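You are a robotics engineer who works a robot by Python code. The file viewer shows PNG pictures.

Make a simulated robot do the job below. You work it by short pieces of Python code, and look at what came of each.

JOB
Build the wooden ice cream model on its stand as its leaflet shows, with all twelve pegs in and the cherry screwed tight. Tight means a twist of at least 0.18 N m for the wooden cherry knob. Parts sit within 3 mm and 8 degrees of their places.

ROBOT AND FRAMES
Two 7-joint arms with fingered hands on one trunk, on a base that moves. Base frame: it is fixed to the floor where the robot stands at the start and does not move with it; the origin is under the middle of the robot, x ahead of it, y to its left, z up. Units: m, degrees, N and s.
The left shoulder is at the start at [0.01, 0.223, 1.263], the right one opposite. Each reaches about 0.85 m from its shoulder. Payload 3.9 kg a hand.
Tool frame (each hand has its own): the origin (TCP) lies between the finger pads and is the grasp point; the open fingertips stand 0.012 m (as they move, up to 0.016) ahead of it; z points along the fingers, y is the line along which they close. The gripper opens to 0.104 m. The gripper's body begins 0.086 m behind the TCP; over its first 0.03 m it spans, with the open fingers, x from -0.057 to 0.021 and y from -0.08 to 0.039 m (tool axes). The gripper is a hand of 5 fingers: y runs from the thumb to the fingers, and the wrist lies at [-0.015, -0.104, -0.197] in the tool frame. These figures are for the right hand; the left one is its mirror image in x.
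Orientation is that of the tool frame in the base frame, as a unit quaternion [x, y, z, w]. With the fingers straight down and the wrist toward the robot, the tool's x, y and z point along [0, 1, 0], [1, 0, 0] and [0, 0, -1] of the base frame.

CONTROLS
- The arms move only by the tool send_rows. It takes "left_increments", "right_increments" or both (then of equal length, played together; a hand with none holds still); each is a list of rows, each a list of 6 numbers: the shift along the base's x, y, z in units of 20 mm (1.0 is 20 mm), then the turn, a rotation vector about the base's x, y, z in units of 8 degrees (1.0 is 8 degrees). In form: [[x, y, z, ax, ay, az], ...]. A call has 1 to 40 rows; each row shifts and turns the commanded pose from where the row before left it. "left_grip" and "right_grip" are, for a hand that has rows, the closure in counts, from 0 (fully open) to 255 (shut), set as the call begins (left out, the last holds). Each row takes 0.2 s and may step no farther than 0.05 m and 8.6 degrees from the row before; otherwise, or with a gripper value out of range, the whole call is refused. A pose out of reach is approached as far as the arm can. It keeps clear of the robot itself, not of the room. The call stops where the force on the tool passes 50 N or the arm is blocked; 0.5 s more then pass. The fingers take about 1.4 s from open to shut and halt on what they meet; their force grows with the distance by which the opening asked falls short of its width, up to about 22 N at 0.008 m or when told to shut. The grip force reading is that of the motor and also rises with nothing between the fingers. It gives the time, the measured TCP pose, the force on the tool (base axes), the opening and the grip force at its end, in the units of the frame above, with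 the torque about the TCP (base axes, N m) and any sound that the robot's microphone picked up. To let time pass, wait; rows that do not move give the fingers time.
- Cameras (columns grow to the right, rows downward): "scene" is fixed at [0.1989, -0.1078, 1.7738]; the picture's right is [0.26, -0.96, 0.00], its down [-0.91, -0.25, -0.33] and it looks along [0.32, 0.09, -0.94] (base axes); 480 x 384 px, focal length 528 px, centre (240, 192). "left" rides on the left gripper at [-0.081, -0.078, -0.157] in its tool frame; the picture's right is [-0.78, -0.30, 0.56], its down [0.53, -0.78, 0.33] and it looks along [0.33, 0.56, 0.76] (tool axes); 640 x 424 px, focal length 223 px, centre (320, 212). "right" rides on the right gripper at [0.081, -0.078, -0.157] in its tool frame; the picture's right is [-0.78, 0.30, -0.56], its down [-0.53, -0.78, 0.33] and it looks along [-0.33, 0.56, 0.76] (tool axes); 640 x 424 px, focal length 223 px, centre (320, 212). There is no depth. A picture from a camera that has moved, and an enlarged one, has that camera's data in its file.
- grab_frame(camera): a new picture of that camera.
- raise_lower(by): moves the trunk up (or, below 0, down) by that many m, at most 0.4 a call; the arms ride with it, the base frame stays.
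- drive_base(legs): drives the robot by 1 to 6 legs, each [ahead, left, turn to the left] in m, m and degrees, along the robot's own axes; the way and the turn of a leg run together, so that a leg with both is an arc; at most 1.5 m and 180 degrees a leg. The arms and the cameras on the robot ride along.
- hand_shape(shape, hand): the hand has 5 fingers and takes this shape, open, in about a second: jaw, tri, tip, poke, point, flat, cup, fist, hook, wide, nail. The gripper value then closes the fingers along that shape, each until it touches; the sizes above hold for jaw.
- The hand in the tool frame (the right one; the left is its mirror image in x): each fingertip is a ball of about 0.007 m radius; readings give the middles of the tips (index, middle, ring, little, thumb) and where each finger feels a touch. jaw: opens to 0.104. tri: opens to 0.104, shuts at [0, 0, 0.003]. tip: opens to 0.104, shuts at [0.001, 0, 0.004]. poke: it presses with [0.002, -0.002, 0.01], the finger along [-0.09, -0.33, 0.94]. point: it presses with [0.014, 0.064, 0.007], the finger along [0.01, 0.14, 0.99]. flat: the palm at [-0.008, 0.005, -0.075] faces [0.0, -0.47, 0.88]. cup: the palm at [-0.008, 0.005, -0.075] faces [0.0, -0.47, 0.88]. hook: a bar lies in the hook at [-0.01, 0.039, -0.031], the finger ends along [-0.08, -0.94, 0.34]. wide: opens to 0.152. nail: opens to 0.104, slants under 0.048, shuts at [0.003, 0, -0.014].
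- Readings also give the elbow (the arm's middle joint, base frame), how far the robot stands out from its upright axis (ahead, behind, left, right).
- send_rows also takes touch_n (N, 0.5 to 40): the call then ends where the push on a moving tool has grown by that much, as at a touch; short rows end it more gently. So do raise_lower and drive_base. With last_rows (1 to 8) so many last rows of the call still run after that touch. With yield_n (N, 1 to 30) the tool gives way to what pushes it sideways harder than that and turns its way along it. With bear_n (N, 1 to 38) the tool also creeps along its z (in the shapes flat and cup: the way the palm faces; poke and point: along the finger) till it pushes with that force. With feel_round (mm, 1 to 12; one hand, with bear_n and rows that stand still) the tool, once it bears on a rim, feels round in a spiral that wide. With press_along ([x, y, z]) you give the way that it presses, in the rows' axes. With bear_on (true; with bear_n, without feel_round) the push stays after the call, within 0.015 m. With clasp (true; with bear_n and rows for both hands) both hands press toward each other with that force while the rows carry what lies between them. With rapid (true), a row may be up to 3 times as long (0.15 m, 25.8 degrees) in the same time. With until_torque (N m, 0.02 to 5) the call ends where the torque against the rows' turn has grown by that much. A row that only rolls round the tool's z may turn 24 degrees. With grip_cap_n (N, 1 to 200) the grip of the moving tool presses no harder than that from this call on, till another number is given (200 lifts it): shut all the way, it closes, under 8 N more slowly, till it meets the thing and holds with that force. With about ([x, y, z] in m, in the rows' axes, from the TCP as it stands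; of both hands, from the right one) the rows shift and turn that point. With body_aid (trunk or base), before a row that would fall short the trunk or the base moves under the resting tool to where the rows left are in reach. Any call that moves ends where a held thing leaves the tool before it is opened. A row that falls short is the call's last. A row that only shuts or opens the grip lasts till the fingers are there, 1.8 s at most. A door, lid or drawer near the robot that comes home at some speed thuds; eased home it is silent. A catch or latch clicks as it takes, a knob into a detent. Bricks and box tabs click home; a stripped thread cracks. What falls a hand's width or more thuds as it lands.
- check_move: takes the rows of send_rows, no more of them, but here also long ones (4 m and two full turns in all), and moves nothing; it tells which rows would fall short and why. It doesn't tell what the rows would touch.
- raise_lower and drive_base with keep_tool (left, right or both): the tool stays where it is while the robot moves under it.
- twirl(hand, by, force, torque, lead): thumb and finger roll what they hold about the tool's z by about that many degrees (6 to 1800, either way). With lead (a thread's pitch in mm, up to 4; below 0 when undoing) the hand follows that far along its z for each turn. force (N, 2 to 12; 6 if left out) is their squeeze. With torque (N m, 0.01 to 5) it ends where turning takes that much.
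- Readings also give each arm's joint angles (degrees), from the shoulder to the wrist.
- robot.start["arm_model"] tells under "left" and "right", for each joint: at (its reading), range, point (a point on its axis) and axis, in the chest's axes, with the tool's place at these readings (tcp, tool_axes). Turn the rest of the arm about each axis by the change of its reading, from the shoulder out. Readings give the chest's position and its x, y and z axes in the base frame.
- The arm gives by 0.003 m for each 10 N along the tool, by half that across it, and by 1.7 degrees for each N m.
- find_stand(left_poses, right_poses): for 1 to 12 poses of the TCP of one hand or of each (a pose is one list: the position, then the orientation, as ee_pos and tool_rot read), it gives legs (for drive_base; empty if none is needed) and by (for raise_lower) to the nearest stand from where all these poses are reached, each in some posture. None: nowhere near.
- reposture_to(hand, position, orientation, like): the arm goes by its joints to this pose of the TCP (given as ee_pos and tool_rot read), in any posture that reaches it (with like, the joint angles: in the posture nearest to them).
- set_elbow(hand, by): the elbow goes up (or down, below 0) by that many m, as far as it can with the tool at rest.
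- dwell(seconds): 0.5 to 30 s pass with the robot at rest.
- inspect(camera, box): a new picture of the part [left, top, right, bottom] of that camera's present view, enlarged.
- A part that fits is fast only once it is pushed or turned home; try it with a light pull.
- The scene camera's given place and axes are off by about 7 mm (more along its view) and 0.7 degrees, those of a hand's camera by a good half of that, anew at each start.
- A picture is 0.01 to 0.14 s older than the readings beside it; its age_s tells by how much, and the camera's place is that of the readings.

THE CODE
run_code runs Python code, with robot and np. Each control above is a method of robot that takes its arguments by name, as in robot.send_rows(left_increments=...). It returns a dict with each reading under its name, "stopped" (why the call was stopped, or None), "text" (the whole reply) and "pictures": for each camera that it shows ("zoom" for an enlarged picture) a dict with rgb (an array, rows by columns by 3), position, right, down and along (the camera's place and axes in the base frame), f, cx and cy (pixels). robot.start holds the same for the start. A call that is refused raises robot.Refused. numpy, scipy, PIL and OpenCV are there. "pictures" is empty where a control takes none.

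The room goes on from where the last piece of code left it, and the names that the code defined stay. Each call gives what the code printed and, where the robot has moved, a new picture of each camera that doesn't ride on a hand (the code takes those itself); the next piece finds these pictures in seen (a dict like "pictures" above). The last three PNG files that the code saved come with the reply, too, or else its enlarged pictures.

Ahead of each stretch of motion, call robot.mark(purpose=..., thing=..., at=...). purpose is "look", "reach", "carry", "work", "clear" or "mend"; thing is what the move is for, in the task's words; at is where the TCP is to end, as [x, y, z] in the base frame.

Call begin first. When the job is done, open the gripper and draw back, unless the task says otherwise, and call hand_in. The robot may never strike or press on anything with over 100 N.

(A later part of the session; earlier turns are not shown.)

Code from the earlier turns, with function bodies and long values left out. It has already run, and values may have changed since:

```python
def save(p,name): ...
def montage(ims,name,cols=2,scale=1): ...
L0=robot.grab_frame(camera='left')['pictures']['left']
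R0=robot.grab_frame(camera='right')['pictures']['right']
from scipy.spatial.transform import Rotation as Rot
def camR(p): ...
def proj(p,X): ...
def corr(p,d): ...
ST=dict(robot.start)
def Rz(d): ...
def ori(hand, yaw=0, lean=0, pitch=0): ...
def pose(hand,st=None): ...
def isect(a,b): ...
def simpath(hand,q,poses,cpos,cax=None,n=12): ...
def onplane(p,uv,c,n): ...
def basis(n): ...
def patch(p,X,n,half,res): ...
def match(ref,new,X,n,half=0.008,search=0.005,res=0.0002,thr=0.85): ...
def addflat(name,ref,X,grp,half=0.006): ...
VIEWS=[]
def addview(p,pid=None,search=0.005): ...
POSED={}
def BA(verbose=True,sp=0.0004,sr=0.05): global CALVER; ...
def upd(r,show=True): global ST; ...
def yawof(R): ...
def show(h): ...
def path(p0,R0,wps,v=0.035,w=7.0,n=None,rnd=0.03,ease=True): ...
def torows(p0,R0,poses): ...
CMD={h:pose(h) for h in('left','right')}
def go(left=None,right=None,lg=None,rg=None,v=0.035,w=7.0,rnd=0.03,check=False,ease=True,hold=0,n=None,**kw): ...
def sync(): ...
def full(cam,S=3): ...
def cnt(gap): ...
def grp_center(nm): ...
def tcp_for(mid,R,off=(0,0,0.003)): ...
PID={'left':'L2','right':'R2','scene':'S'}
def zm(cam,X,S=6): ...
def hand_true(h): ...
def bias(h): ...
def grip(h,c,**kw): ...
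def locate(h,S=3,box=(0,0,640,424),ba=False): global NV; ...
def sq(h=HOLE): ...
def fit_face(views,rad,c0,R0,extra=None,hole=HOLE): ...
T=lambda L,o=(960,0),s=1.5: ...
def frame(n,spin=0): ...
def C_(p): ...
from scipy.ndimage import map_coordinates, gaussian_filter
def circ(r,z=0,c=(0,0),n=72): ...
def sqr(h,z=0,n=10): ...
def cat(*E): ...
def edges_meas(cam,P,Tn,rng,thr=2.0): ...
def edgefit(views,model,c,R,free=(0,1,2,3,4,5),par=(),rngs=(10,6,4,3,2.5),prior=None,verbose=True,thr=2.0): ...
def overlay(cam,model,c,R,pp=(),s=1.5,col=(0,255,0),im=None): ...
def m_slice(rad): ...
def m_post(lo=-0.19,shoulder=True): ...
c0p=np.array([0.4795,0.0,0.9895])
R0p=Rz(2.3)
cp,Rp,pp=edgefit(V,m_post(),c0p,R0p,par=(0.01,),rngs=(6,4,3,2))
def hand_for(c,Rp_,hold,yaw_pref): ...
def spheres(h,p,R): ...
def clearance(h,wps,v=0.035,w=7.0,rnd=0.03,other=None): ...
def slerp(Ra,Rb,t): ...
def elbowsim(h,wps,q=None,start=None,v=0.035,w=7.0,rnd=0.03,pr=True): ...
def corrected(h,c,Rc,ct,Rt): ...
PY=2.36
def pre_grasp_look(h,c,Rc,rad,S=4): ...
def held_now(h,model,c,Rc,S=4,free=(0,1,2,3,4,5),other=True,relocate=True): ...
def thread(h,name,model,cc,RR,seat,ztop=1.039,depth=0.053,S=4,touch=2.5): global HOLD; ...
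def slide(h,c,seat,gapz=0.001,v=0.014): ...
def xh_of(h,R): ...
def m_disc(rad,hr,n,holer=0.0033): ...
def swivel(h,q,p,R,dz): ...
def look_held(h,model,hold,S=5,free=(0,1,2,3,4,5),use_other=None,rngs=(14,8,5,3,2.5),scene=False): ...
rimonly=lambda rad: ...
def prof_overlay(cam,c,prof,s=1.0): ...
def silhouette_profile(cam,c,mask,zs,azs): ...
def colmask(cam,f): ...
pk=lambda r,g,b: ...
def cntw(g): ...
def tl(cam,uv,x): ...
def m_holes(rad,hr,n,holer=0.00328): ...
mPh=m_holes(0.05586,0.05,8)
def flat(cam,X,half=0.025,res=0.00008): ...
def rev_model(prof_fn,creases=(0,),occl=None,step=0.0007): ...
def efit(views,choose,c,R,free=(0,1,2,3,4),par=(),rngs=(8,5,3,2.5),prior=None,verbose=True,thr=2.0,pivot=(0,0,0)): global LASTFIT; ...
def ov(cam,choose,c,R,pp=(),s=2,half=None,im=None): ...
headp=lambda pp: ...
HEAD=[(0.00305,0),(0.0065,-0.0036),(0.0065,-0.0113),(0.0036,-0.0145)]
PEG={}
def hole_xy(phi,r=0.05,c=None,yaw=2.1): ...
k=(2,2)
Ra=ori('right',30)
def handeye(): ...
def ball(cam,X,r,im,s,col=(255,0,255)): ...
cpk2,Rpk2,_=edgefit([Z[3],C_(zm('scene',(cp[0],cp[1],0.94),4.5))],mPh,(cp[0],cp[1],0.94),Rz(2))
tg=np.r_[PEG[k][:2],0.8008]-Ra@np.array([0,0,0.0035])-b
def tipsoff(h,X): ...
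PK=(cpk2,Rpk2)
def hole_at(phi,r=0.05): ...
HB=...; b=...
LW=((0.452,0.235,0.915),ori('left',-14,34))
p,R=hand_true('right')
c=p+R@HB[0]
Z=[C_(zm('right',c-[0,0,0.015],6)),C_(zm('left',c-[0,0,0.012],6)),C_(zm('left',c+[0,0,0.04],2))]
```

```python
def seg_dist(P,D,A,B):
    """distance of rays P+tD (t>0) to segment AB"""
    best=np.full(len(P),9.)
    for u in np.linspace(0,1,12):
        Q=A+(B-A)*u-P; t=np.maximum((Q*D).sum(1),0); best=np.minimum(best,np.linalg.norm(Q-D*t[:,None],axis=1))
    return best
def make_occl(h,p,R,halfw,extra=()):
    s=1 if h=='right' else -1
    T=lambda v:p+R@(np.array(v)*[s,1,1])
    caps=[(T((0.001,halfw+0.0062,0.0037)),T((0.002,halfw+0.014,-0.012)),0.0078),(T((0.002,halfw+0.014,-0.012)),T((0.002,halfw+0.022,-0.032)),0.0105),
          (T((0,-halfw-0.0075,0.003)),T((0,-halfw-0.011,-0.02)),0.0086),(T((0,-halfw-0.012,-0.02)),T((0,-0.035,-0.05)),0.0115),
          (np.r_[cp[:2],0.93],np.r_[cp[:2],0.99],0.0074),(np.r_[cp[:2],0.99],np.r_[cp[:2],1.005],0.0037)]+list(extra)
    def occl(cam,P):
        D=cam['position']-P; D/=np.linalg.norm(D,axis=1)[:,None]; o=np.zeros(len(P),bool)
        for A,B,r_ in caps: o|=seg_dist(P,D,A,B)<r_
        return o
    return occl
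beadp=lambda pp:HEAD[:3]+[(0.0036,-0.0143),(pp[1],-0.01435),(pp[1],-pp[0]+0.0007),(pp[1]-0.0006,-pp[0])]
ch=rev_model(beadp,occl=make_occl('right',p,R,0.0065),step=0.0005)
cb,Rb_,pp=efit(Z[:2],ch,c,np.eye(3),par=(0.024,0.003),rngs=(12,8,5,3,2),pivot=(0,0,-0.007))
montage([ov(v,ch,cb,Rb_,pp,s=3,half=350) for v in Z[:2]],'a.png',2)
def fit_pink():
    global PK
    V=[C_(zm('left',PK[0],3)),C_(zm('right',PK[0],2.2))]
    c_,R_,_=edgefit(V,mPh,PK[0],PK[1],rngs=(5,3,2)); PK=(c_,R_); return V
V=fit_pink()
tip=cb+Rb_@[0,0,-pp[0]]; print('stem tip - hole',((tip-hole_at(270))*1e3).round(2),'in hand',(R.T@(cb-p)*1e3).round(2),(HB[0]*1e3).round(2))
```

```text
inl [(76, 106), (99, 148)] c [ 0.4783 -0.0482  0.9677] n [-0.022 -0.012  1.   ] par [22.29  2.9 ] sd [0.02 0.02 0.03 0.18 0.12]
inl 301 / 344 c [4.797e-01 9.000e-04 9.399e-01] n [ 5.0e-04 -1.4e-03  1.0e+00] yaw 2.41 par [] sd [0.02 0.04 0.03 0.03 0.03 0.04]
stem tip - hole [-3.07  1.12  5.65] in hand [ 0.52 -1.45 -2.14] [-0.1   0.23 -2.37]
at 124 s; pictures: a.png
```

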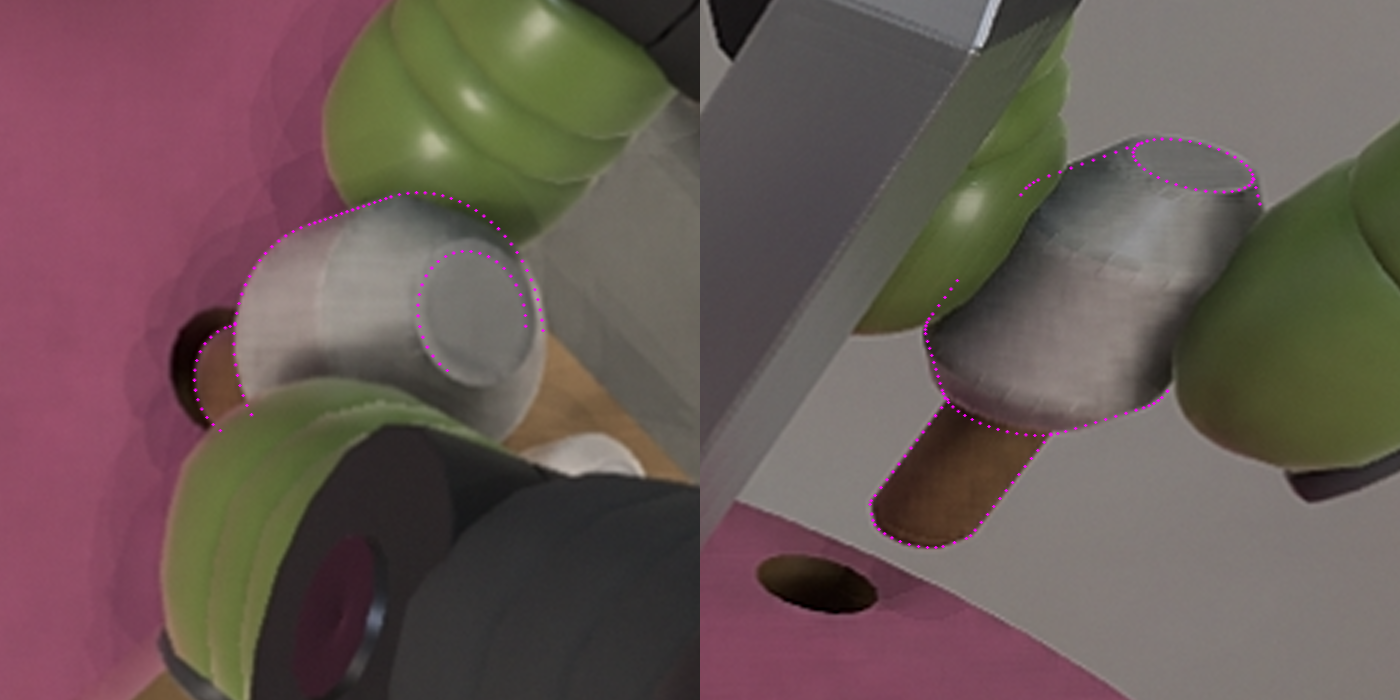

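```python
bp2=lambda pp:[(pp[0],0),(0.0065,-pp[1]),(0.0065,-pp[2]),(pp[3],-pp[4]),(pp[6],-pp[4]-0.00005),(pp[6],-pp[5]+0.0007),(pp[6]-0.0006,-pp[5])]
ch=rev_model(bp2,creases=(0,1),occl=make_occl('right',p,R,0.0065),step=0.0005)
cb,Rb_,pp=efit(Z[:2],ch,cb,Rb_,par=(0.0036,0.004,0.0115,0.0036,0.0145,0.0225,0.0029),rngs=(5,4,3,2),pivot=(0,0,-0.007),prior=lambda c,R,pp:[(pp[3]-0.0036)/0.0005,(pp[4]-pp[2]-0.003)/0.0005])
montage([ov(v,ch,cb,Rb_,pp,s=3,half=350) for v in Z[:2]],'a.png',2)
BEAD=bp2(pp); BL_=pp[5]; print(np.round(np.array(BEAD)*1e3,2))
tip=cb+Rb_@[0,0,-BL_]; print('stem tip - hole',((tip-hole_at(270))*1e3).round(2))
```

```text
inl [(126, 146), (151, 181)] c [ 0.4785 -0.0483  0.9677] n [-0.005 -0.019  1.   ] par [ 3.5   4.05 11.3   4.49 13.56 22.17  2.89] sd [0.01 0.02 0.03 0.14 0.1 ]
[[  3.5    0.  ]
 [  6.5   -4.05]
 [  6.5  -11.3 ]
 [  4.49 -13.56]
 [  2.89 -13.61]
 [  2.89 -21.47]
 [  2.29 -22.17]]
stem tip - hole [-3.18  1.19  5.7 ]
at 124 s; pictures: a.png
```

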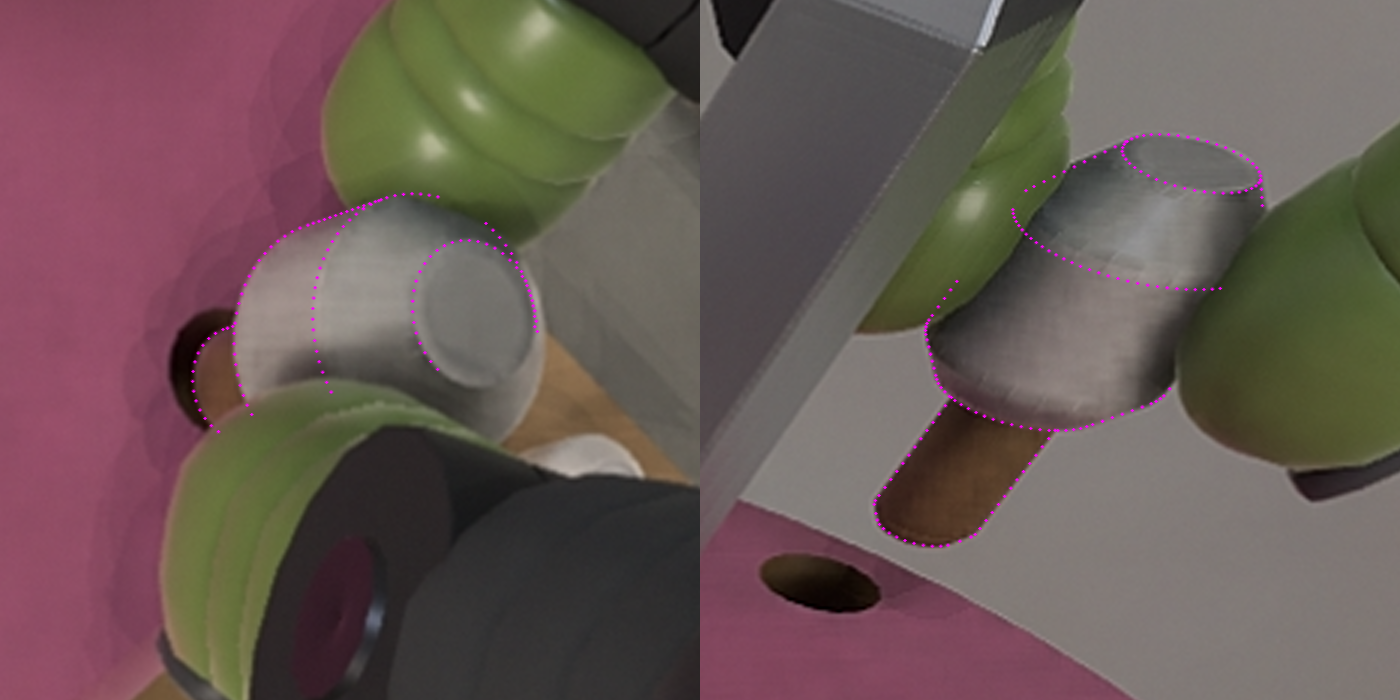

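```python
def meas_peg(prof,L,halfw,hold,creases=(0,1),h='right',use_other=True,rngs=(12,8,5,3,2),pinch=0.006,prior=None,img='a.png'):
    locate(h); o='left' if h=='right' else 'right'
    if use_other: locate(o)
    p,R=hand_true(h); c=p+R@hold[0]; Rc=R@hold[1]
    Z=[C_(zm(h,c-[0,0,L*0.6],6))]+([C_(zm(o,c-[0,0,L*0.55],6))] if use_other else [])
    ch=rev_model(lambda pp:prof,creases=creases,occl=make_occl(h,p,R,halfw),step=0.0005)
    cb,Rb_,_=efit(Z,ch,c,Rc,rngs=rngs,pivot=(0,0,-pinch),prior=prior)
    new=(R.T@(cb-p),R.T@Rb_); print('in hand',(new[0]*1e3).round(2),'moved',((new[0]-hold[0])*1e3).round(2),'bias',((p-CMD[h][0])*1e3).round(1))
    montage([ov(v,ch,cb,Rb_,(),s=2.2,half=330) for v in Z],img,2)
    return cb,Rb_,new
def align(cb,Rb_,L,target,axis=np.array([0,0,1.]),h='right',mintilt=1.0):
    tip=cb+Rb_@[0,0,-L]; w=np.cross(Rb_[:,2],axis); D=Rot.from_rotvec(w).as_matrix() if np.degrees(np.linalg.norm(w))>mintilt else np.eye(3)
    p,R=CMD[h]; return target+D@(p-tip),D@R
HB=(R.T@(cb-p),R.T@Rb_)
p1,Rr=align(cb,Rb_,BL_,hole_at(270)+[0,0,0.0015])
r=go(right=[(p1,Rr)],n=2,ease=False,hold=1)
cb,Rb_,HB=meas_peg(BEAD,BL_,0.0065,HB)
tip=cb+Rb_@[0,0,-BL_]; print('stem tip - hole',((tip-hole_at(270))*1e3).round(2))
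```

```text
t 124.9 stopped: None
   right_touch: [[0.0012, 0.0059, 0.0042], -, -, -, [0.0018, -0.007, 0.0024]] | right joints allow a turn about the tool's z of: [90.0, -180.0] | stops so far: 1
right [ 0.4835 -0.0498  0.9611] yaw 15.11 z [-0.015 -0.013 -1.   ] F [-0.3, 0.4, 0.3] T [0.01, 0.0, 0.0] gap 0.0079 grip 5.5 elbow [0.1345, -0.1348, 1.0006]
   off [-1.4 -0.4 -2.2] [0.31 0.57 0.11]
R57 n 39 med px 0.04 [-1.52  1.3   0.41] [-0.03 -0.04  0.02]
L58 n 51 med px 0.04 [1.95 0.93 0.65] [ 0.   -0.01 -0.02]
inl [(48, 134), (68, 174)] c [ 0.484  -0.0505  0.9613] n [ 0.113 -0.104  0.988] par [] sd [0.02 0.03 0.03 0.13 0.17]
in hand [-1.25  1.65 -1.88] moved [-1.62  2.86  0.18] bias [-2.9 -0.4 -3.9]
stem tip - hole [-0.35  0.87 -0.42]
at 125 s; pictures: scene, a.png
```

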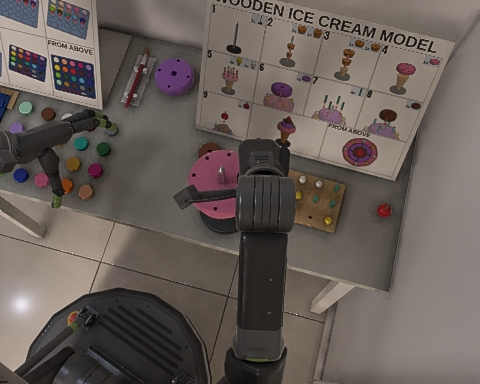

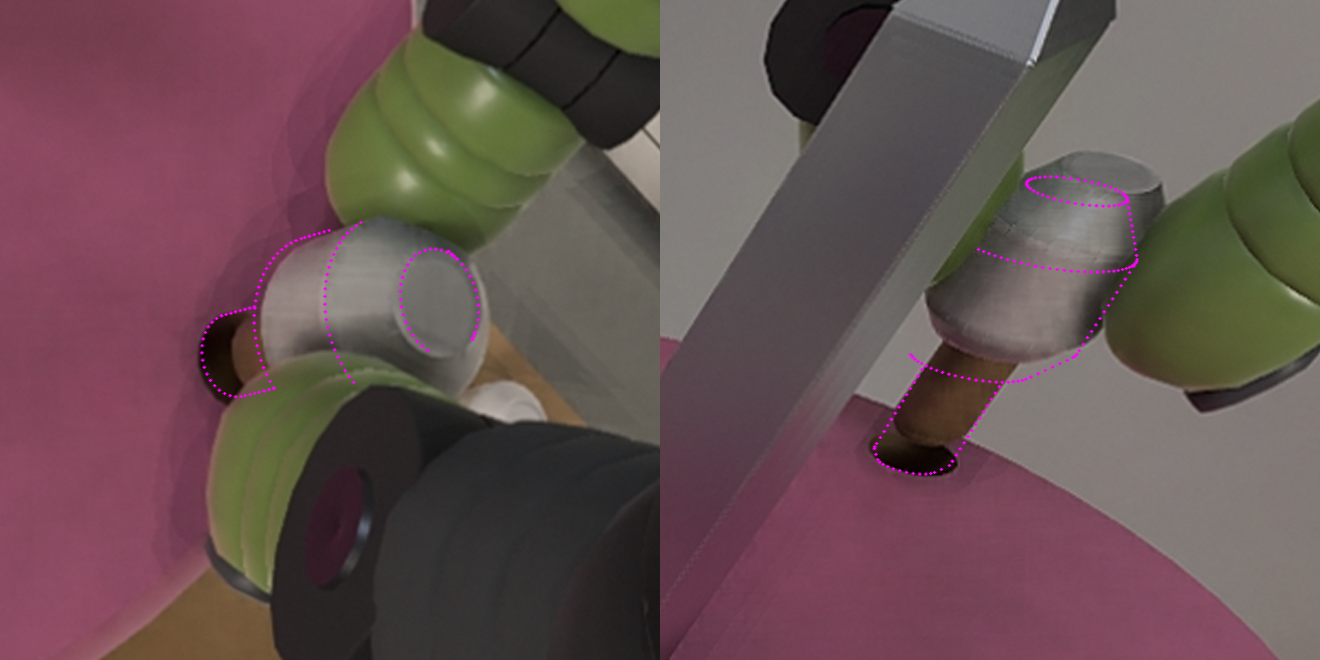

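```python
g=robot.grab_frame(camera='right'); print(g['text'], list(g.keys()))
for h in('left','right'):
    b=robot.grab_frame(camera=h)['pictures'][h]; p,R=pose(h); print(h,(R.T@(b['position']-p)).round(4),(camR(b)@R).round(3).tolist())
for h,b,st in(('left',L0,robot.start),('right',R0,robot.start)):
    try:
        p,R=pose(h,st); print(h,(R.T@(b['position']-p)).round(4),(camR(b)@R).round(4).tolist())
    except Exception as e: print(e)
```

```text
taken ['stopped', 'text', 'taken', 'pictures']
left [-0.0805 -0.0783 -0.1576] [[-0.775, -0.298, 0.557], [0.537, -0.775, 0.332], [0.333, 0.557, 0.761]]
right [ 0.0808 -0.0765 -0.1587] [[-0.777, 0.293, -0.557], [-0.533, -0.777, 0.335], [-0.335, 0.557, 0.76]]
left [-0.0797 -0.0774 -0.1573] [[-0.7775, -0.295, 0.5555], [0.5329, -0.778, 0.3327], [0.334, 0.5547, 0.7621]]
right [ 0.0814 -0.0779 -0.1559] [[-0.7773, 0.2959, -0.5551], [-0.5344, -0.7762, 0.3346], [-0.3319, 0.5567, 0.7615]]
at 125 s; pictures: none, as the robot has not moved
```

```python
def orth(M): u,s_,vt=np.linalg.svd(M); return u@vt
MT={'right':np.array([0.0808,-0.0778,-0.157]),'left':np.array([-0.0808,-0.0778,-0.157])}
MR={'right':orth(np.array([[-0.777,0.296,-0.5555],[-0.534,-0.777,0.3335],[-0.333,0.556,0.7615]])),'left':orth(np.array([[-0.777,-0.296,0.5555],[0.534,-0.777,0.3335],[0.333,0.556,0.7615]]))}
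def hand_true(h):
    pid=PID[h]; raw=[v['p'] for v in VIEWS if v['pid']==pid][0]
    c=corr(raw,POSED.get(pid,np.zeros(6))); R=camR(c).T@MR[h]
    return c['position']-R@MT[h],R
p,R=hand_true('right'); print(bias('right'))
Z=[C_(zm('right',p+[0,0,-0.012],6)),C_(zm('left',p+[0,0,-0.012],6))]
ch=rev_model(lambda pp:BEAD,creases=(0,1),occl=make_occl('right',p,R,0.0065),step=0.0005)
def coarse(Z,ch,c,Rc,span=0.003,stp=0.0005,zspan=0.003):
    """grid search of the shift that puts the model's outline on edges of the right direction"""
    g=np.arange(-span,span+1e-9,stp); gz=np.arange(-zspan,zspan+1e-9,stp); D=np.array(np.meshgrid(g,g,gz)).reshape(3,-1).T; sc=np.zeros(len(D))
    for cam in Z:
        P,Tn=ch(cam,c,Rc,())(()); P=c+P@Rc.T; Tn=Tn@Rc.T
        if not len(P): continue
        U=proj(cam,P); t=proj(cam,P+Tn*1e-4)-U; t/=np.linalg.norm(t,axis=1)[:,None]; n=np.c_[t[:,1],-t[:,0]]
        I=np.sqrt(cam['rgb'].astype(np.float32)+8)*16; gx=np.stack([gaussian_filter(I[...,k],1.3,order=(0,1)) for k in range(3)],-1); gy=np.stack([gaussian_filter(I[...,k],1.3,order=(1,0)) for k in range(3)],-1)
        dU=proj(cam,P.mean(0)+D)-proj(cam,P.mean(0)); Q=np.floor(U[None]+dU[:,None]).astype(int); X=np.clip(Q[...,0],0,I.shape[1]-1); Y=np.clip(Q[...,1],0,I.shape[0]-1)
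        G=np.linalg.norm(gx[Y,X]*n[None,:,0,None]+gy[Y,X]*n[None,:,1,None],axis=-1); sc+=np.minimum(G,4).sum(1)
    return c+D[sc.argmax()]
c0=coarse(Z,ch,p+R@np.array([0.0004,-0.0005,-0.002]),R@HB[1]*0+np.eye(3)); print(c0)
cb,Rb_,_=efit(Z,ch,c0,np.eye(3),rngs=(5,4,3,2),pivot=(0,0,-0.006))
HB=(R.T@(cb-p),R.T@Rb_); print(HB[0]*1e3)
montage([ov(v,ch,cb,Rb_,(),s=2.2,half=330) for v in Z],'a.png',2)
tip=cb+Rb_@[0,0,-BL_]; print('stem tip - hole',((tip-hole_at(270))*1e3).round(2))
```

```text
[-0.00135305 -0.00025853 -0.00203633]
[ 0.48251069 -0.049326    0.96379785]
inl [(104, 127), (132, 151)] c [ 0.4823 -0.0494  0.9638] n [0.    0.001 1.   ] par [] sd [0.02 0.02 0.02 0.1  0.09]
[ 0.484782   -1.20346909 -2.46801075]
stem tip - hole [ 0.48 -0.36  1.81]
at 125 s; pictures: a.png
```

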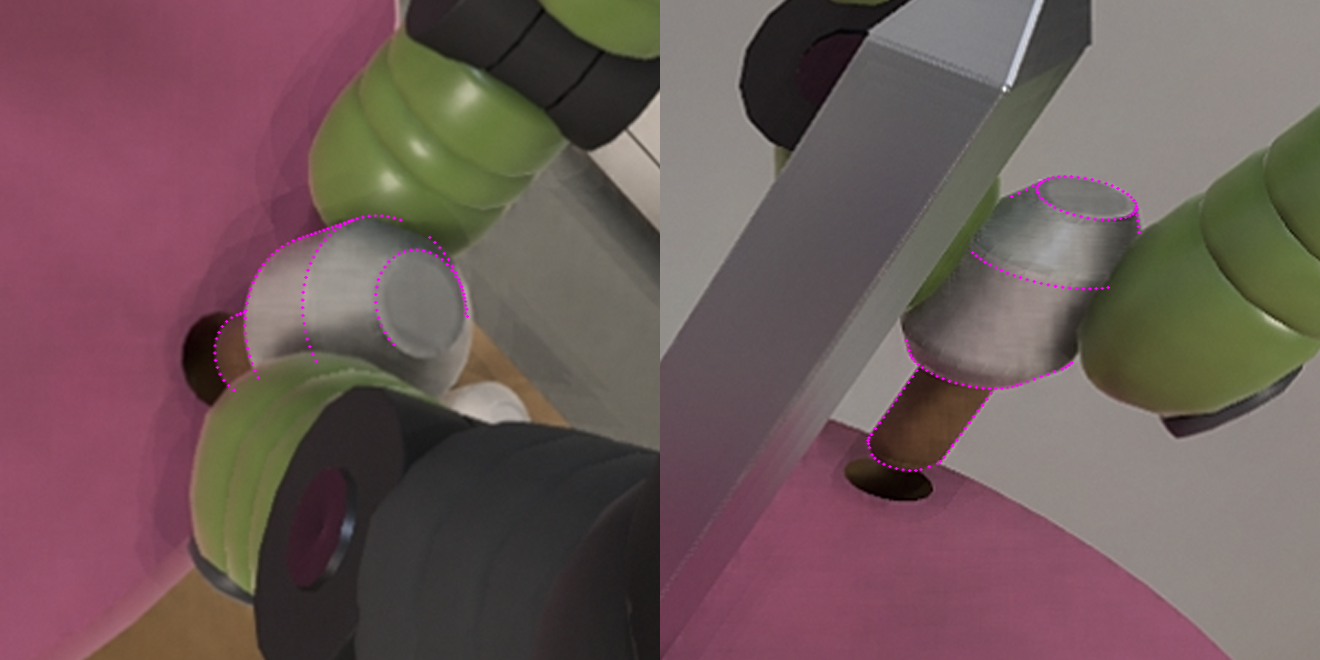

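```python
def meas_peg(prof,L,halfw,hold,creases=(0,1),h='right',use_other=True,pinch=0.006,prior=None,img='a.png',span=0.003,init=None,cut=None):
    locate(h); o='left' if h=='right' else 'right'
    if use_other: locate(o)
    p,R=hand_true(h); c=p+R@hold[0]; Rc=R@hold[1]
    if init is not None: c,Rc=init
    Z=[C_(zm(h,c-[0,0,L*0.6],6))]+([C_(zm(o,c-[0,0,L*0.55],6))] if use_other else [])
    oc=make_occl(h,p,R,halfw)
    occl=oc if cut is None else (lambda cam,P: oc(cam,P)|(P[:,2]<cut))
    ch=rev_model(lambda pp:prof,creases=creases,occl=occl,step=0.0005)
    c=coarse(Z,ch,c,Rc,span,0.0005,span)
    cb,Rb_,_=efit(Z,ch,c,Rc,rngs=(6,4,3,2),pivot=(0,0,-pinch),prior=prior)
    new=(R.T@(cb-p),R.T@Rb_); print('in hand',(new[0]*1e3).round(2),'moved',((new[0]-hold[0])*1e3).round(2),'bias',((p-CMD[h][0])*1e3).round(1))
    montage([ov(v,ch,cb,Rb_,(),s=2.2,half=330) for v in Z],img,2)
    return cb,Rb_,new
p1,Rr=align(cb,Rb_,BL_,hole_at(270)+[0,0,0.001])
robot.mark(purpose='work',thing='white peg into its hole',at=(p1-[0,0,0.01]).tolist())
r=go(right=[(p1,Rr),(p1-[0,0,0.0098],Rr)],v=0.0015,rnd=0.0002,ease=False,touch_n=4,hold=2)
cb,Rb_,HB=meas_peg(BEAD,BL_,0.0065,HB,cut=0.9402)
print('top over scoop',((cb-hole_at(270))*1e3).round(2))
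```

```text
t 127.1 stopped: None
   left_mean force: [-0.42, 0.0, -0.26] | right_mean force: [-0.28, 0.02, 1.72] | right_touch: [[0.0023, 0.0068, 0.0066], -, -, -, [0.0021, -0.007, 0.0023]] | right joints allow a turn about the tool's z of: [90.0, -180.0] | stops so far: 1
right [ 0.4831 -0.0488  0.9519] yaw 15.11 z [-0.01  -0.013 -1.   ] F [1.0, -0.9, 1.7] T [0.03, 0.01, 0.0] gap 0.0079 grip 6.3 elbow [0.1342, -0.1333, 0.9967]
   off [-1.3  0.2 -0.8] [0.35 0.25 0.11]
R59 n 41 med px 0.04 [-1.15  2.16  0.51] [ 0.01 -0.03  0.06]
L60 n 51 med px 0.04 [2.03 0.91 0.66] [ 0.   -0.02 -0.02]
inl [(103, 126), (88, 101)] c [ 0.4822 -0.049   0.9537] n [ 0.005 -0.006  1.   ] par [] sd [0.02 0.02 0.03 0.21 0.2 ]
in hand [ 0.43 -1.23 -2.4 ] moved [-0.06 -0.03  0.07] bias [-1.  -0.1 -1.4]
top over scoop [ 0.33  0.07 13.92]
at 127 s; pictures: scene, a.png
```

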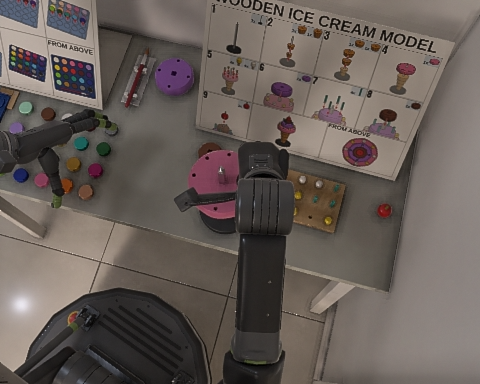

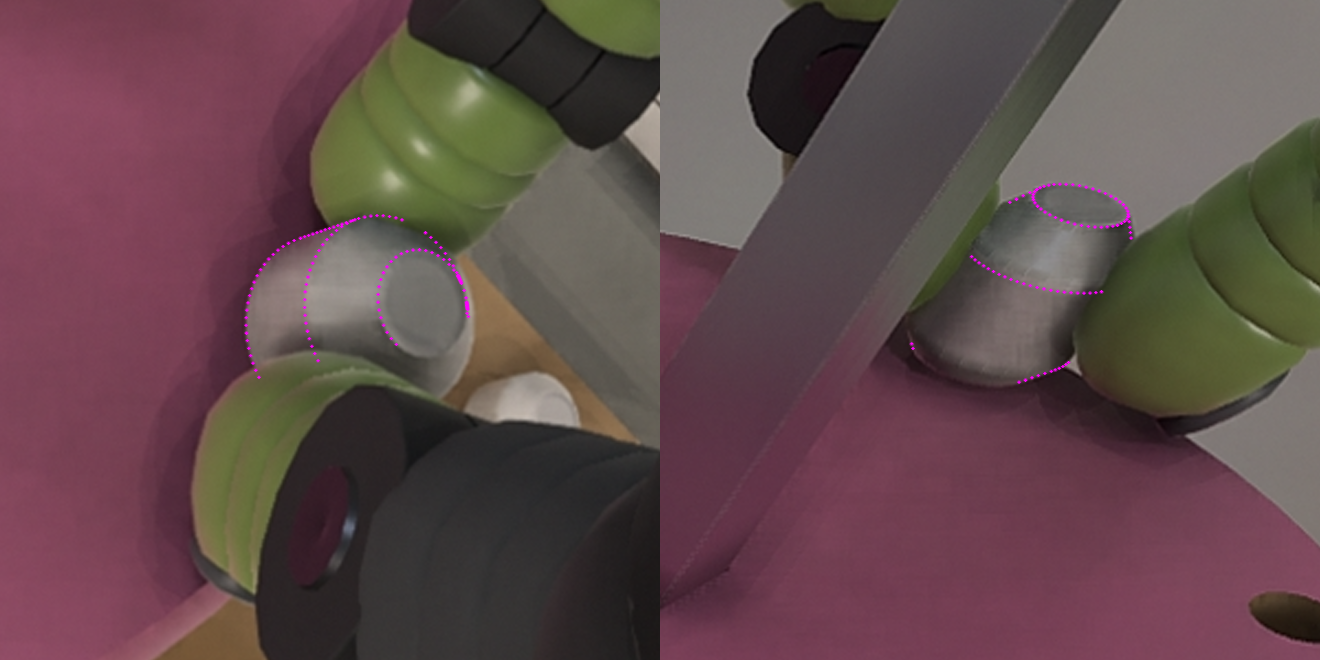

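```python
p1,Rr=CMD['right']
r=go(right=[(p1-[0,0,0.0012],Rr)],n=2,ease=False,hold=2)
cb,Rb_,HB=meas_peg(BEAD,BL_,0.0065,HB,cut=0.9402); V=fit_pink()
print('top over scoop',((cb-hole_at(270))*1e3).round(2))
r=go(right=[(p1+[0,0,0.002],Rr)],n=2,ease=False,hold=2)
cb,Rb_,HB=meas_peg(BEAD,BL_,0.0065,HB,cut=0.9402,img='b.png'); V=fit_pink()
print('top over scoop',((cb-hole_at(270))*1e3).round(2))
```

```text
t 128.3 stopped: None
   left_mean force: [-0.07, -0.14, 0.06] | right_mean force: [-0.19, -0.03, 3.81] | right_touch: [[0.002, 0.0076, 0.0077], -, -, -, [0.0012, -0.0064, 0.0026]] | right joints allow a turn about the tool's z of: [90.0, -180.0] | stops so far: 1
right [ 0.483  -0.0487  0.9517] yaw 14.95 z [-0.009 -0.011 -1.   ] F [-0.2, 0.3, 4.6] T [0.03, -0.02, 0.01] gap 0.0059 grip 5.3 elbow [0.1327, -0.1321, 0.9928]
   off [-1.4  0.3  0.2] [ 0.44  0.17 -0.05]
R61 n 41 med px 0.05 [-1.41  0.19  0.64] [ 0.01 -0.01  0.04]
L62 n 51 med px 0.04 [1.13 0.34 0.12] [ 0.06 -0.04 -0.01]
inl [(102, 126), (66, 90)] c [ 0.4819 -0.0492  0.9533] n [0.019 0.012 1.   ] par [] sd [0.03 0.02 0.03 0.19 0.21]
in hand [ 0.25 -1.49 -2.23] moved [-0.18 -0.26  0.17] bias [-1.1 -0.  -0.5]
inl 290 / 344 c [ 4.798e-01 -1.000e-04  9.401e-01] n [ 0.0034 -0.0142  0.9999] yaw 2.78 par [] sd [0.02 0.03 0.03 0.03 0.03 0.04]
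top over scoop [-0.36  0.9  13.93]
t 129.5 stopped: None
   left_mean force: [0.0, 0.01, 0.15] | right_mean force: [-0.14, 0.01, 0.21] | right_touch: [[0.0002, 0.0063, 0.0032], -, -, -, [0.0012, -0.0071, 0.0024]] | right joints allow a turn about the tool's z of: [90.0, -180.0] | stops so far: 1
right [ 0.484  -0.0488  0.9542] yaw 14.95 z [-0.013 -0.013 -1.   ] F [0.1, -0.4, 0.3] T [0.0, -0.01, 0.02] gap 0.0078 grip 6.3 elbow [0.1318, -0.1311, 0.9961]
   off [-0.4  0.2 -0.5] [ 0.33  0.4  -0.05]
R63 n 40 med px 0.05 [-0.78  0.57 -0.11] [0.04 0.04 0.09]
L64 n 52 med px 0.05 [1.86 1.02 0.77] [-0.09 -0.03  0.  ]
inl [(99, 117), (78, 104)] c [ 0.4832 -0.049   0.9548] n [0.039 0.015 0.999] par [] sd [0.02 0.02 0.02 0.18 0.21]
in hand [-0.16 -0.64 -2.27] moved [-0.41  0.85 -0.04] bias [-0.7  0.2 -2.2]
inl 295 / 344 c [4.797e-01 9.000e-04 9.398e-01] n [ 6.0e-04 -1.5e-03  1.0e+00] yaw 2.89 par [] sd [0.02 0.03 0.03 0.03 0.03 0.04]
top over scoop [9.800e-01 1.000e-02 1.506e+01]
at 130 s; pictures: scene, a.png, b.png
```

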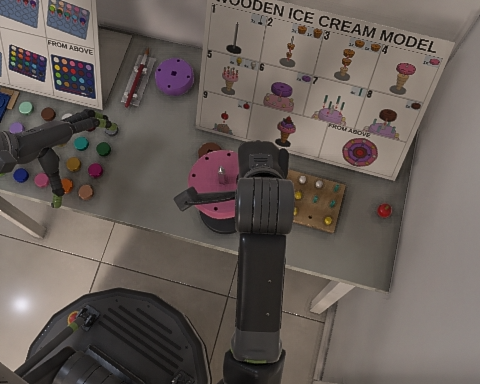

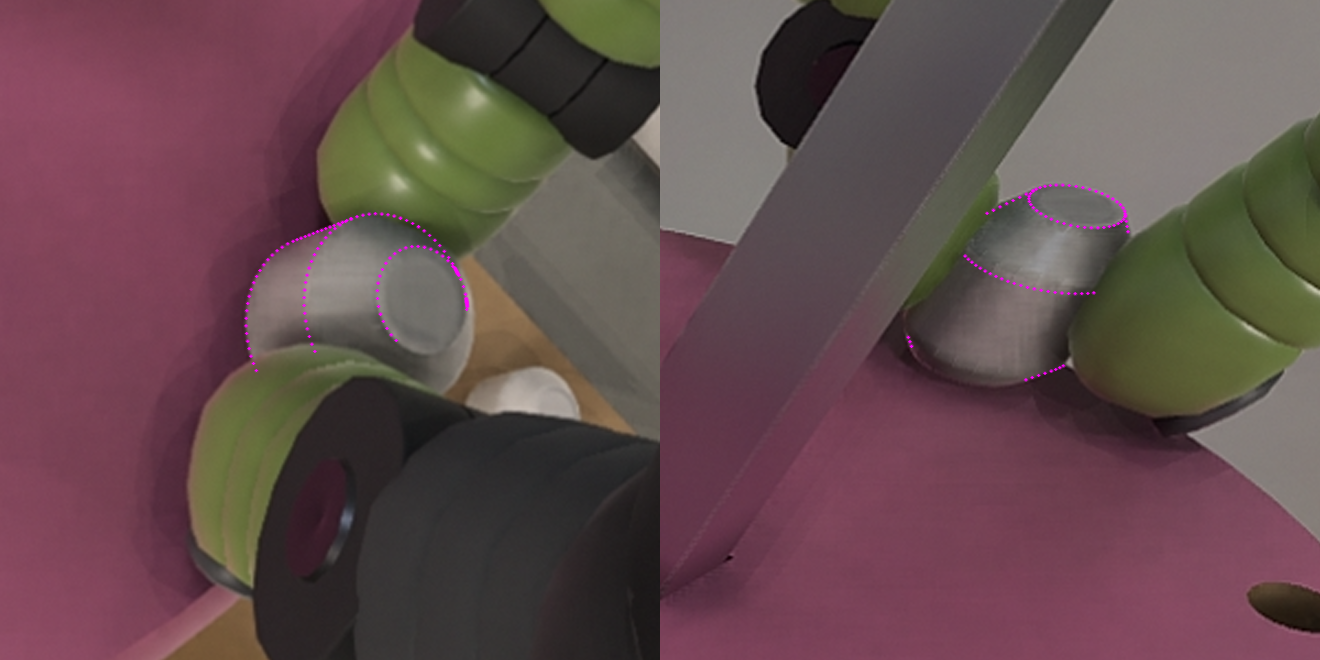

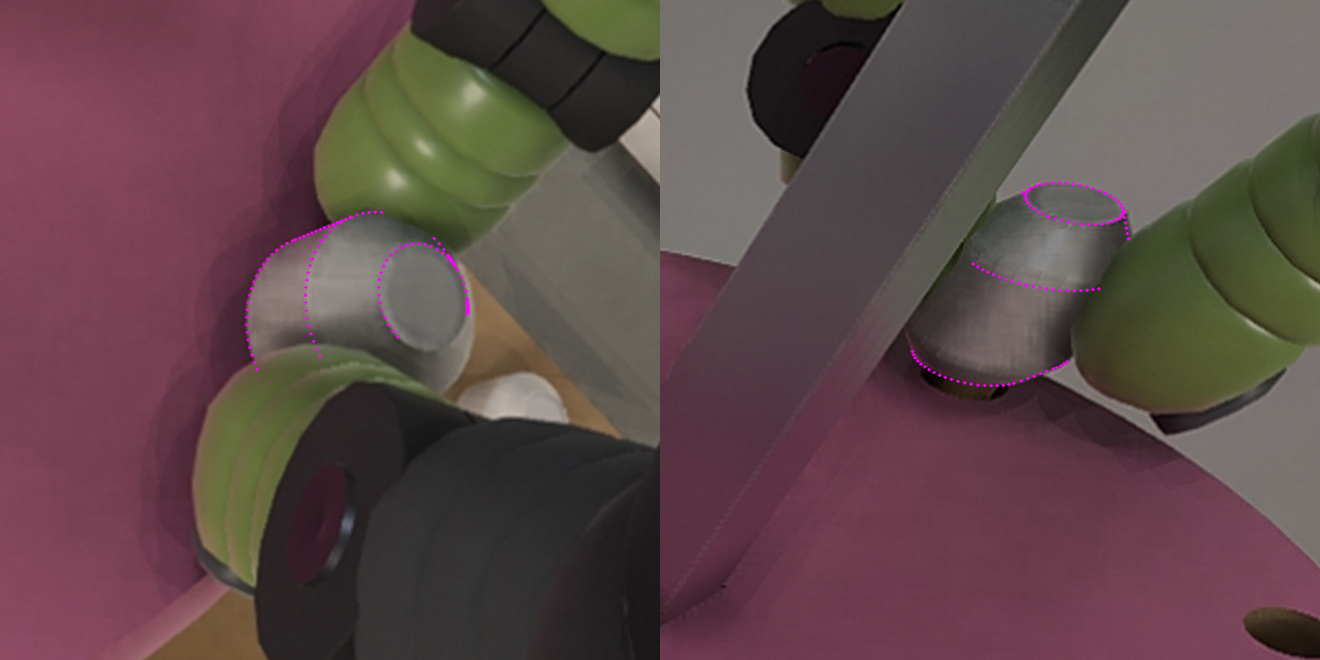

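```python
p1,Rr=CMD['right']
r=go(right=[(p1+[-0.0006,0,-0.0016],Rr)],n=1,ease=False)
robot.mark(purpose='clear',thing='white peg',at=(p1+[0,0,0.025]).tolist())
grip('right',cnt(0.022))
def to_peg(k,yaw,name,zt=0.8008,lift=0.03,mid=None,v=0.028):
    Ra=ori('right',yaw); b=np.array([-0.0008,-0.0005,-0.0018])
    a=np.r_[PEG[k][:2],zt]-Ra@np.array([0,0,0.0035])-b
    p0,R0c=CMD['right']; top=p0[2]+lift
    wps=[(np.r_[p0[:2],top],R0c)]+(mid or [])+[(np.r_[a[0],min(a[1],-0.11),top-0.01],Ra),(a+[0,0,0.05],Ra),(a+[0,0,0.022],Ra)]
    m=clearance('right',wps,rnd=0.012); q=elbowsim('right',wps+[(a,Ra)],rnd=0.012)
    return wps,a,Ra
k=(2,1); wps,a,Ra=to_peg(k,38,'yellow peg')
robot.mark(purpose='reach',thing='yellow peg',at=a.tolist())
r=go(right=wps,rnd=0.012,v=0.028,hold=1)
locate('right'); locate('left'); print(bias('right'))
def check_bead(phi,img='a.png',scene=True):
    H=hole_at(phi); Z=[C_(zm('left',H+[0,0,0.007],6))]+([C_(zm('scene',H+[0,0,0.007],6))] if scene else [])
    oc=make_occl('right',np.array([0,0,3.]),np.eye(3),0.0065)
    ch=rev_model(lambda pp:BEAD[:4],creases=(0,1),occl=oc,step=0.0005)
    cb,Rb_,_=efit(Z,ch,H+[0,0,0.014],np.eye(3),rngs=(6,4,3,2),pivot=(0,0,-0.014))
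    print('phi',phi,'top over hole',((cb-H)*1e3).round(2),'tilt',np.degrees(np.arccos(Rb_[2,2])).round(1))
    return [ov(v,ch,cb,Rb_,(),s=2.5,half=200) for v in Z]
def fit_pink(cams=('left','scene')):
    global PK
    V=[C_(zm(c_,PK[0],{'left':3,'right':2.2,'scene':4.5}[c_])) for c_ in cams]
    c_,R_,_=edgefit(V,mPh,PK[0],PK[1],rngs=(5,3,2)); PK=(c_,R_); return V
fit_pink(); ims=check_bead(270)
v=[C_(zm('right',np.r_[PEG[(2,2)][:2],0.7925],6)),C_(zm('scene',np.r_[PEG[(2,2)][:2],0.7925],6))]
edgefit(v[:1],lambda cam,c,R,pp:circ(pp[0],n=40),np.r_[PEG[(2,2)][:2],0.7925],np.eye(3),free=(2,),par=(0.0036,))
montage(ims+[v[0]['rgb']],'a.png',3)
```

```text
t 130.5 stopped: None
   right_touch: [[0.0018, 0.0082, 0.0072], -, -, -, [0.0011, -0.007, 0.0031]] | right joints allow a turn about the tool's z of: [90.0, -180.0] | stops so far: 1
right [ 0.4832 -0.0504  0.9528] yaw 14.95 z [-0.013 -0.013 -1.   ] F [0.1, -0.6, 3.7] T [0.0, -0.02, 0.02] gap 0.0081 grip 6.0 elbow [0.1327, -0.1326, 0.9941]
   off [-0.6 -1.4 -0.3] [ 0.33  0.4  -0.05]
t 132.1 stopped: None
   left_mean force: [-0.08, -0.02, -0.17] | right_mean force: [-0.21, -0.22, 2.83] | right_touch: [[0.0025, 0.0234, 0.0114], -, -, -, -] | right joints allow a turn about the tool's z of: [90.0, -180.0] | stops so far: 1
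right [ 0.4827 -0.049   0.9516] yaw 14.95 z [-0.013 -0.013 -1.   ] F [-0.6, -1.0, 3.7] T [0.02, -0.08, 0.0] gap 0.0265 grip 0.0 elbow [0.128, -0.132, 0.997]
[[-0.0003, 0.0215, 0.0026], [-0.009, -0.004, -0.0491], [-0.0253, -0.0071, -0.0572], [-0.037, -0.0082, -0.0631], [0.0002, -0.0187, 0.003]]
right {'model': (0.012, 12, 0), 'wall': (0.072, 2, 18), 'table': (0.056, 12, 18), 'leaf': (0.092, 9, 18), 'other': (0.197, 0, 0)}
elbow y [-0.131 -0.136 -0.152 -0.166 -0.176 -0.173 -0.167 -0.159 -0.152 -0.146
 -0.144] 
end q [ 29.  21. -18.  69.  55. -69. -53.] elbow [ 0.135 -0.144  1.005] max err 0.0001
t 135.6 stopped: None
   right joints allow a turn about the tool's z of: [190.0, -60.0] | stops so far: 1
right [ 0.5022 -0.1319  0.8263] yaw 38.2 z [-0.008  0.002 -1.   ] F [0.8, 1.0, -0.2] T [0.01, 0.02, -0.01] gap 0.0237 grip 0.1 elbow [0.1355, -0.1524, 1.0079]
   off [-2.3 -2.3 -1.8] [0.1  0.46 0.2 ]
R65 n 40 med px 0.05 [-2.28  0.66  0.51] [ 0.01 -0.03  0.11]
L66 n 52 med px 0.05 [1.89 0.9  0.73] [-0.1  -0.03 -0.  ]
[-0.00109971 -0.00106618 -0.00279547]
inl 289 / 344 c [4.795e-01 3.000e-04 9.399e-01] n [ 0.0034 -0.009   1.    ] yaw 6.31 par [] sd [0.02 0.03 0.02 0.03 0.03 0.03]
inl [(92, 117), (162, 193)] c [ 0.4845 -0.05    0.953 ] n [ 0.007 -0.01   1.   ] par [] sd [0.03 0.04 0.02 0.24 0.2 ]
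phi 270 top over hole [-0.44 -0.57 13.5 ] tilt 0.7
inl 14 / 40 c [ 0.5029 -0.1641  0.7919] n [0. 0. 1.] yaw 0.0 par [0.00356] sd [0.1]
at 136 s; pictures: scene, a.png
```

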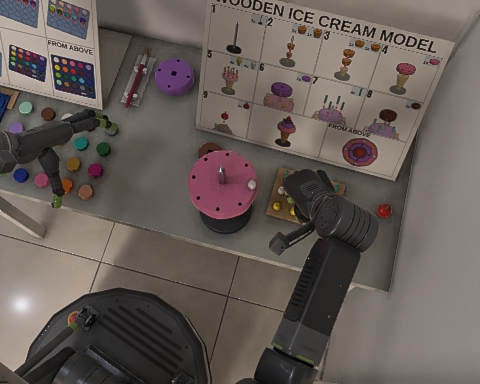

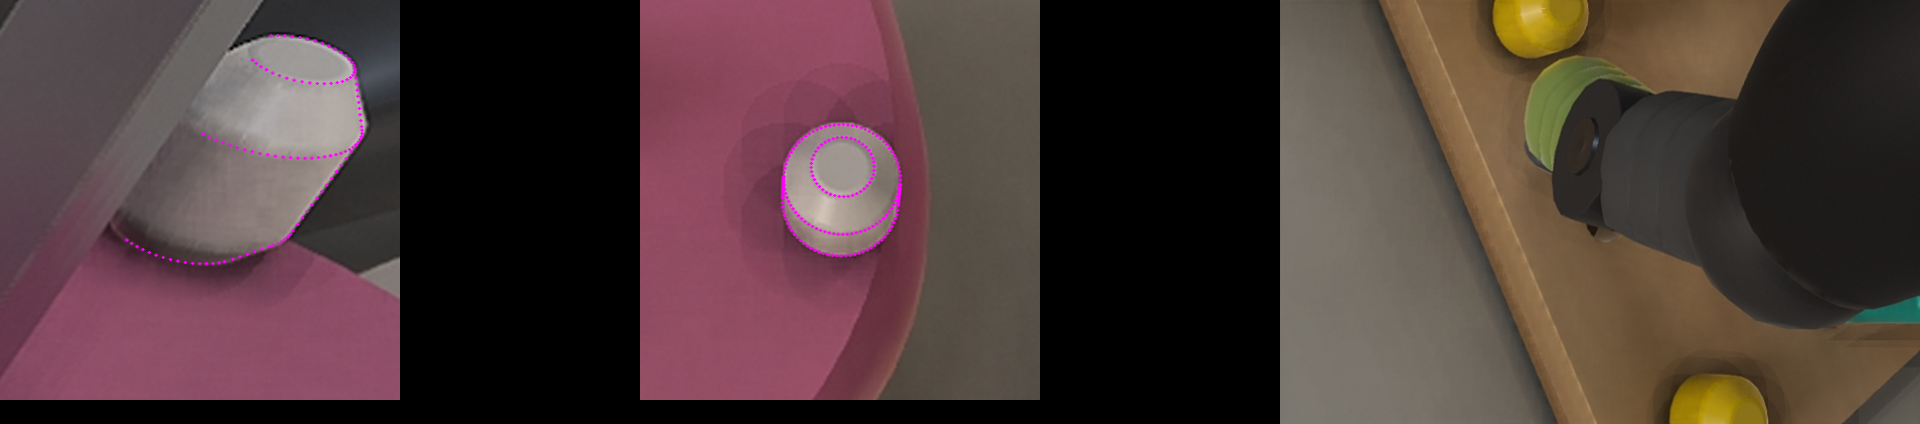

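```python
def fit_post(lo=-0.045):
    global c0p,R0p
    V=[C_(zm('left',cp-[0,0,0.02],4)),C_(zm('scene',cp-[0,0,0.02],6))]
    c_,R_,_=edgefit(V,m_post(lo),cp,Rz(PY),rngs=(5,3,2)); return c_,R_,V
POSTW=0.00978
c_,R_,V=fit_post()
def pick_peg(k,Ra,zt,width,cap=6,tol=0.0009):
    b=bias('right'); X=np.r_[PEG[k][:2],zt]; tg=X-Ra@np.array([0,0,0.0035])-b
    go(right=[(tg+[0,0,0.012],Ra),(tg,Ra)],v=0.008,rnd=0.003,hold=1)
    locate('right'); d=tipsoff('right',X)
    if abs(d@Ra[:,0])>tol or abs(d[2])>tol or abs(d@Ra[:,1])>0.002:
        go(right=[(CMD['right'][0]-d,Ra)],n=1,ease=False,hold=1); locate('right'); d=tipsoff('right',X)
    grip('right',cnt(max(width-0.008,0)),grip_cap_n=cap)
    p,R=hand_true('right')
    return (R.T@(PEG[k]-p),R.T)
HB=pick_peg(k,Ra,0.8014,0.013)
save(zm('right',PEG[k],5),'a.png')
```

```text
inl 188 / 212 c [4.793e-01 4.000e-04 9.894e-01] n [7.e-04 7.e-04 1.e+00] yaw 2.46 par [] sd [0.03 0.04 0.04 0.08 0.07 0.19]
t 136.9 stopped: None
   right joints allow a turn about the tool's z of: [110.0, -60.0] | stops so far: 1
right [ 0.5042 -0.1309  0.806 ] yaw 38.2 z [-0.006  0.001 -1.   ] F [-0.5, 0.0, -0.1] T [0.04, 0.01, 0.01] gap 0.0237 grip 0.0 elbow [0.1376, -0.1474, 1.0036]
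   off [-0.6 -1.8 -1.7] [0.05 0.36 0.2 ]
R67 n 34 med px 0.06 [-0.28  0.35  1.03] [-0.03  0.03 -0.04]
tips mid - target: across 0.29 along 0.20 z 0.96 bias [-1.1 -0.7 -1.8]
t 137.4 stopped: None
   right joints allow a turn about the tool's z of: [110.0, -50.0] | stops so far: 1
right [ 0.5036 -0.1311  0.8042] yaw 38.2 z [-0.008  0.002 -1.   ] F [0.0, 0.1, 0.1] T [0.01, -0.01, 0.0] gap 0.0237 grip 0.2 elbow [0.1376, -0.1474, 1.0036]
   off [-1.3 -1.7 -2.5] [0.1  0.46 0.2 ]
R68 n 34 med px 0.05 [-1.53  1.16 -0.06] [-0.04 -0.04  0.06]
tips mid - target: across 0.12 along -0.20 z -0.68 bias [-1.3 -0.7 -2.5]
t 138.8 stopped: None
   left_mean force: [-0.26, -0.08, -0.07] | right_mean force: [0.11, 0.21, 0.16] | right_touch: [[0.0008, 0.0043, 0.0039], -, -, -, [0.0003, -0.008, 0.0024]] | right joints allow a turn about the tool's z of: [110.0, -50.0] | stops so far: 1
right [ 0.5036 -0.1311  0.8041] yaw 38.2 z [-0.008  0.002 -1.   ] F [0.2, -0.8, 0.3] T [-0.02, -0.01, 0.04] gap 0.0097 grip 6.3 elbow [0.1376, -0.1474, 1.0036]
[[0.0009, 0.0102, 0.0042], [-0.0095, -0.0027, -0.0528], [-0.0252, -0.0069, -0.0611], [-0.036, -0.0075, -0.0673], [0.0001, -0.0133, 0.0033]]
at 139 s; pictures: scene, a.png
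```

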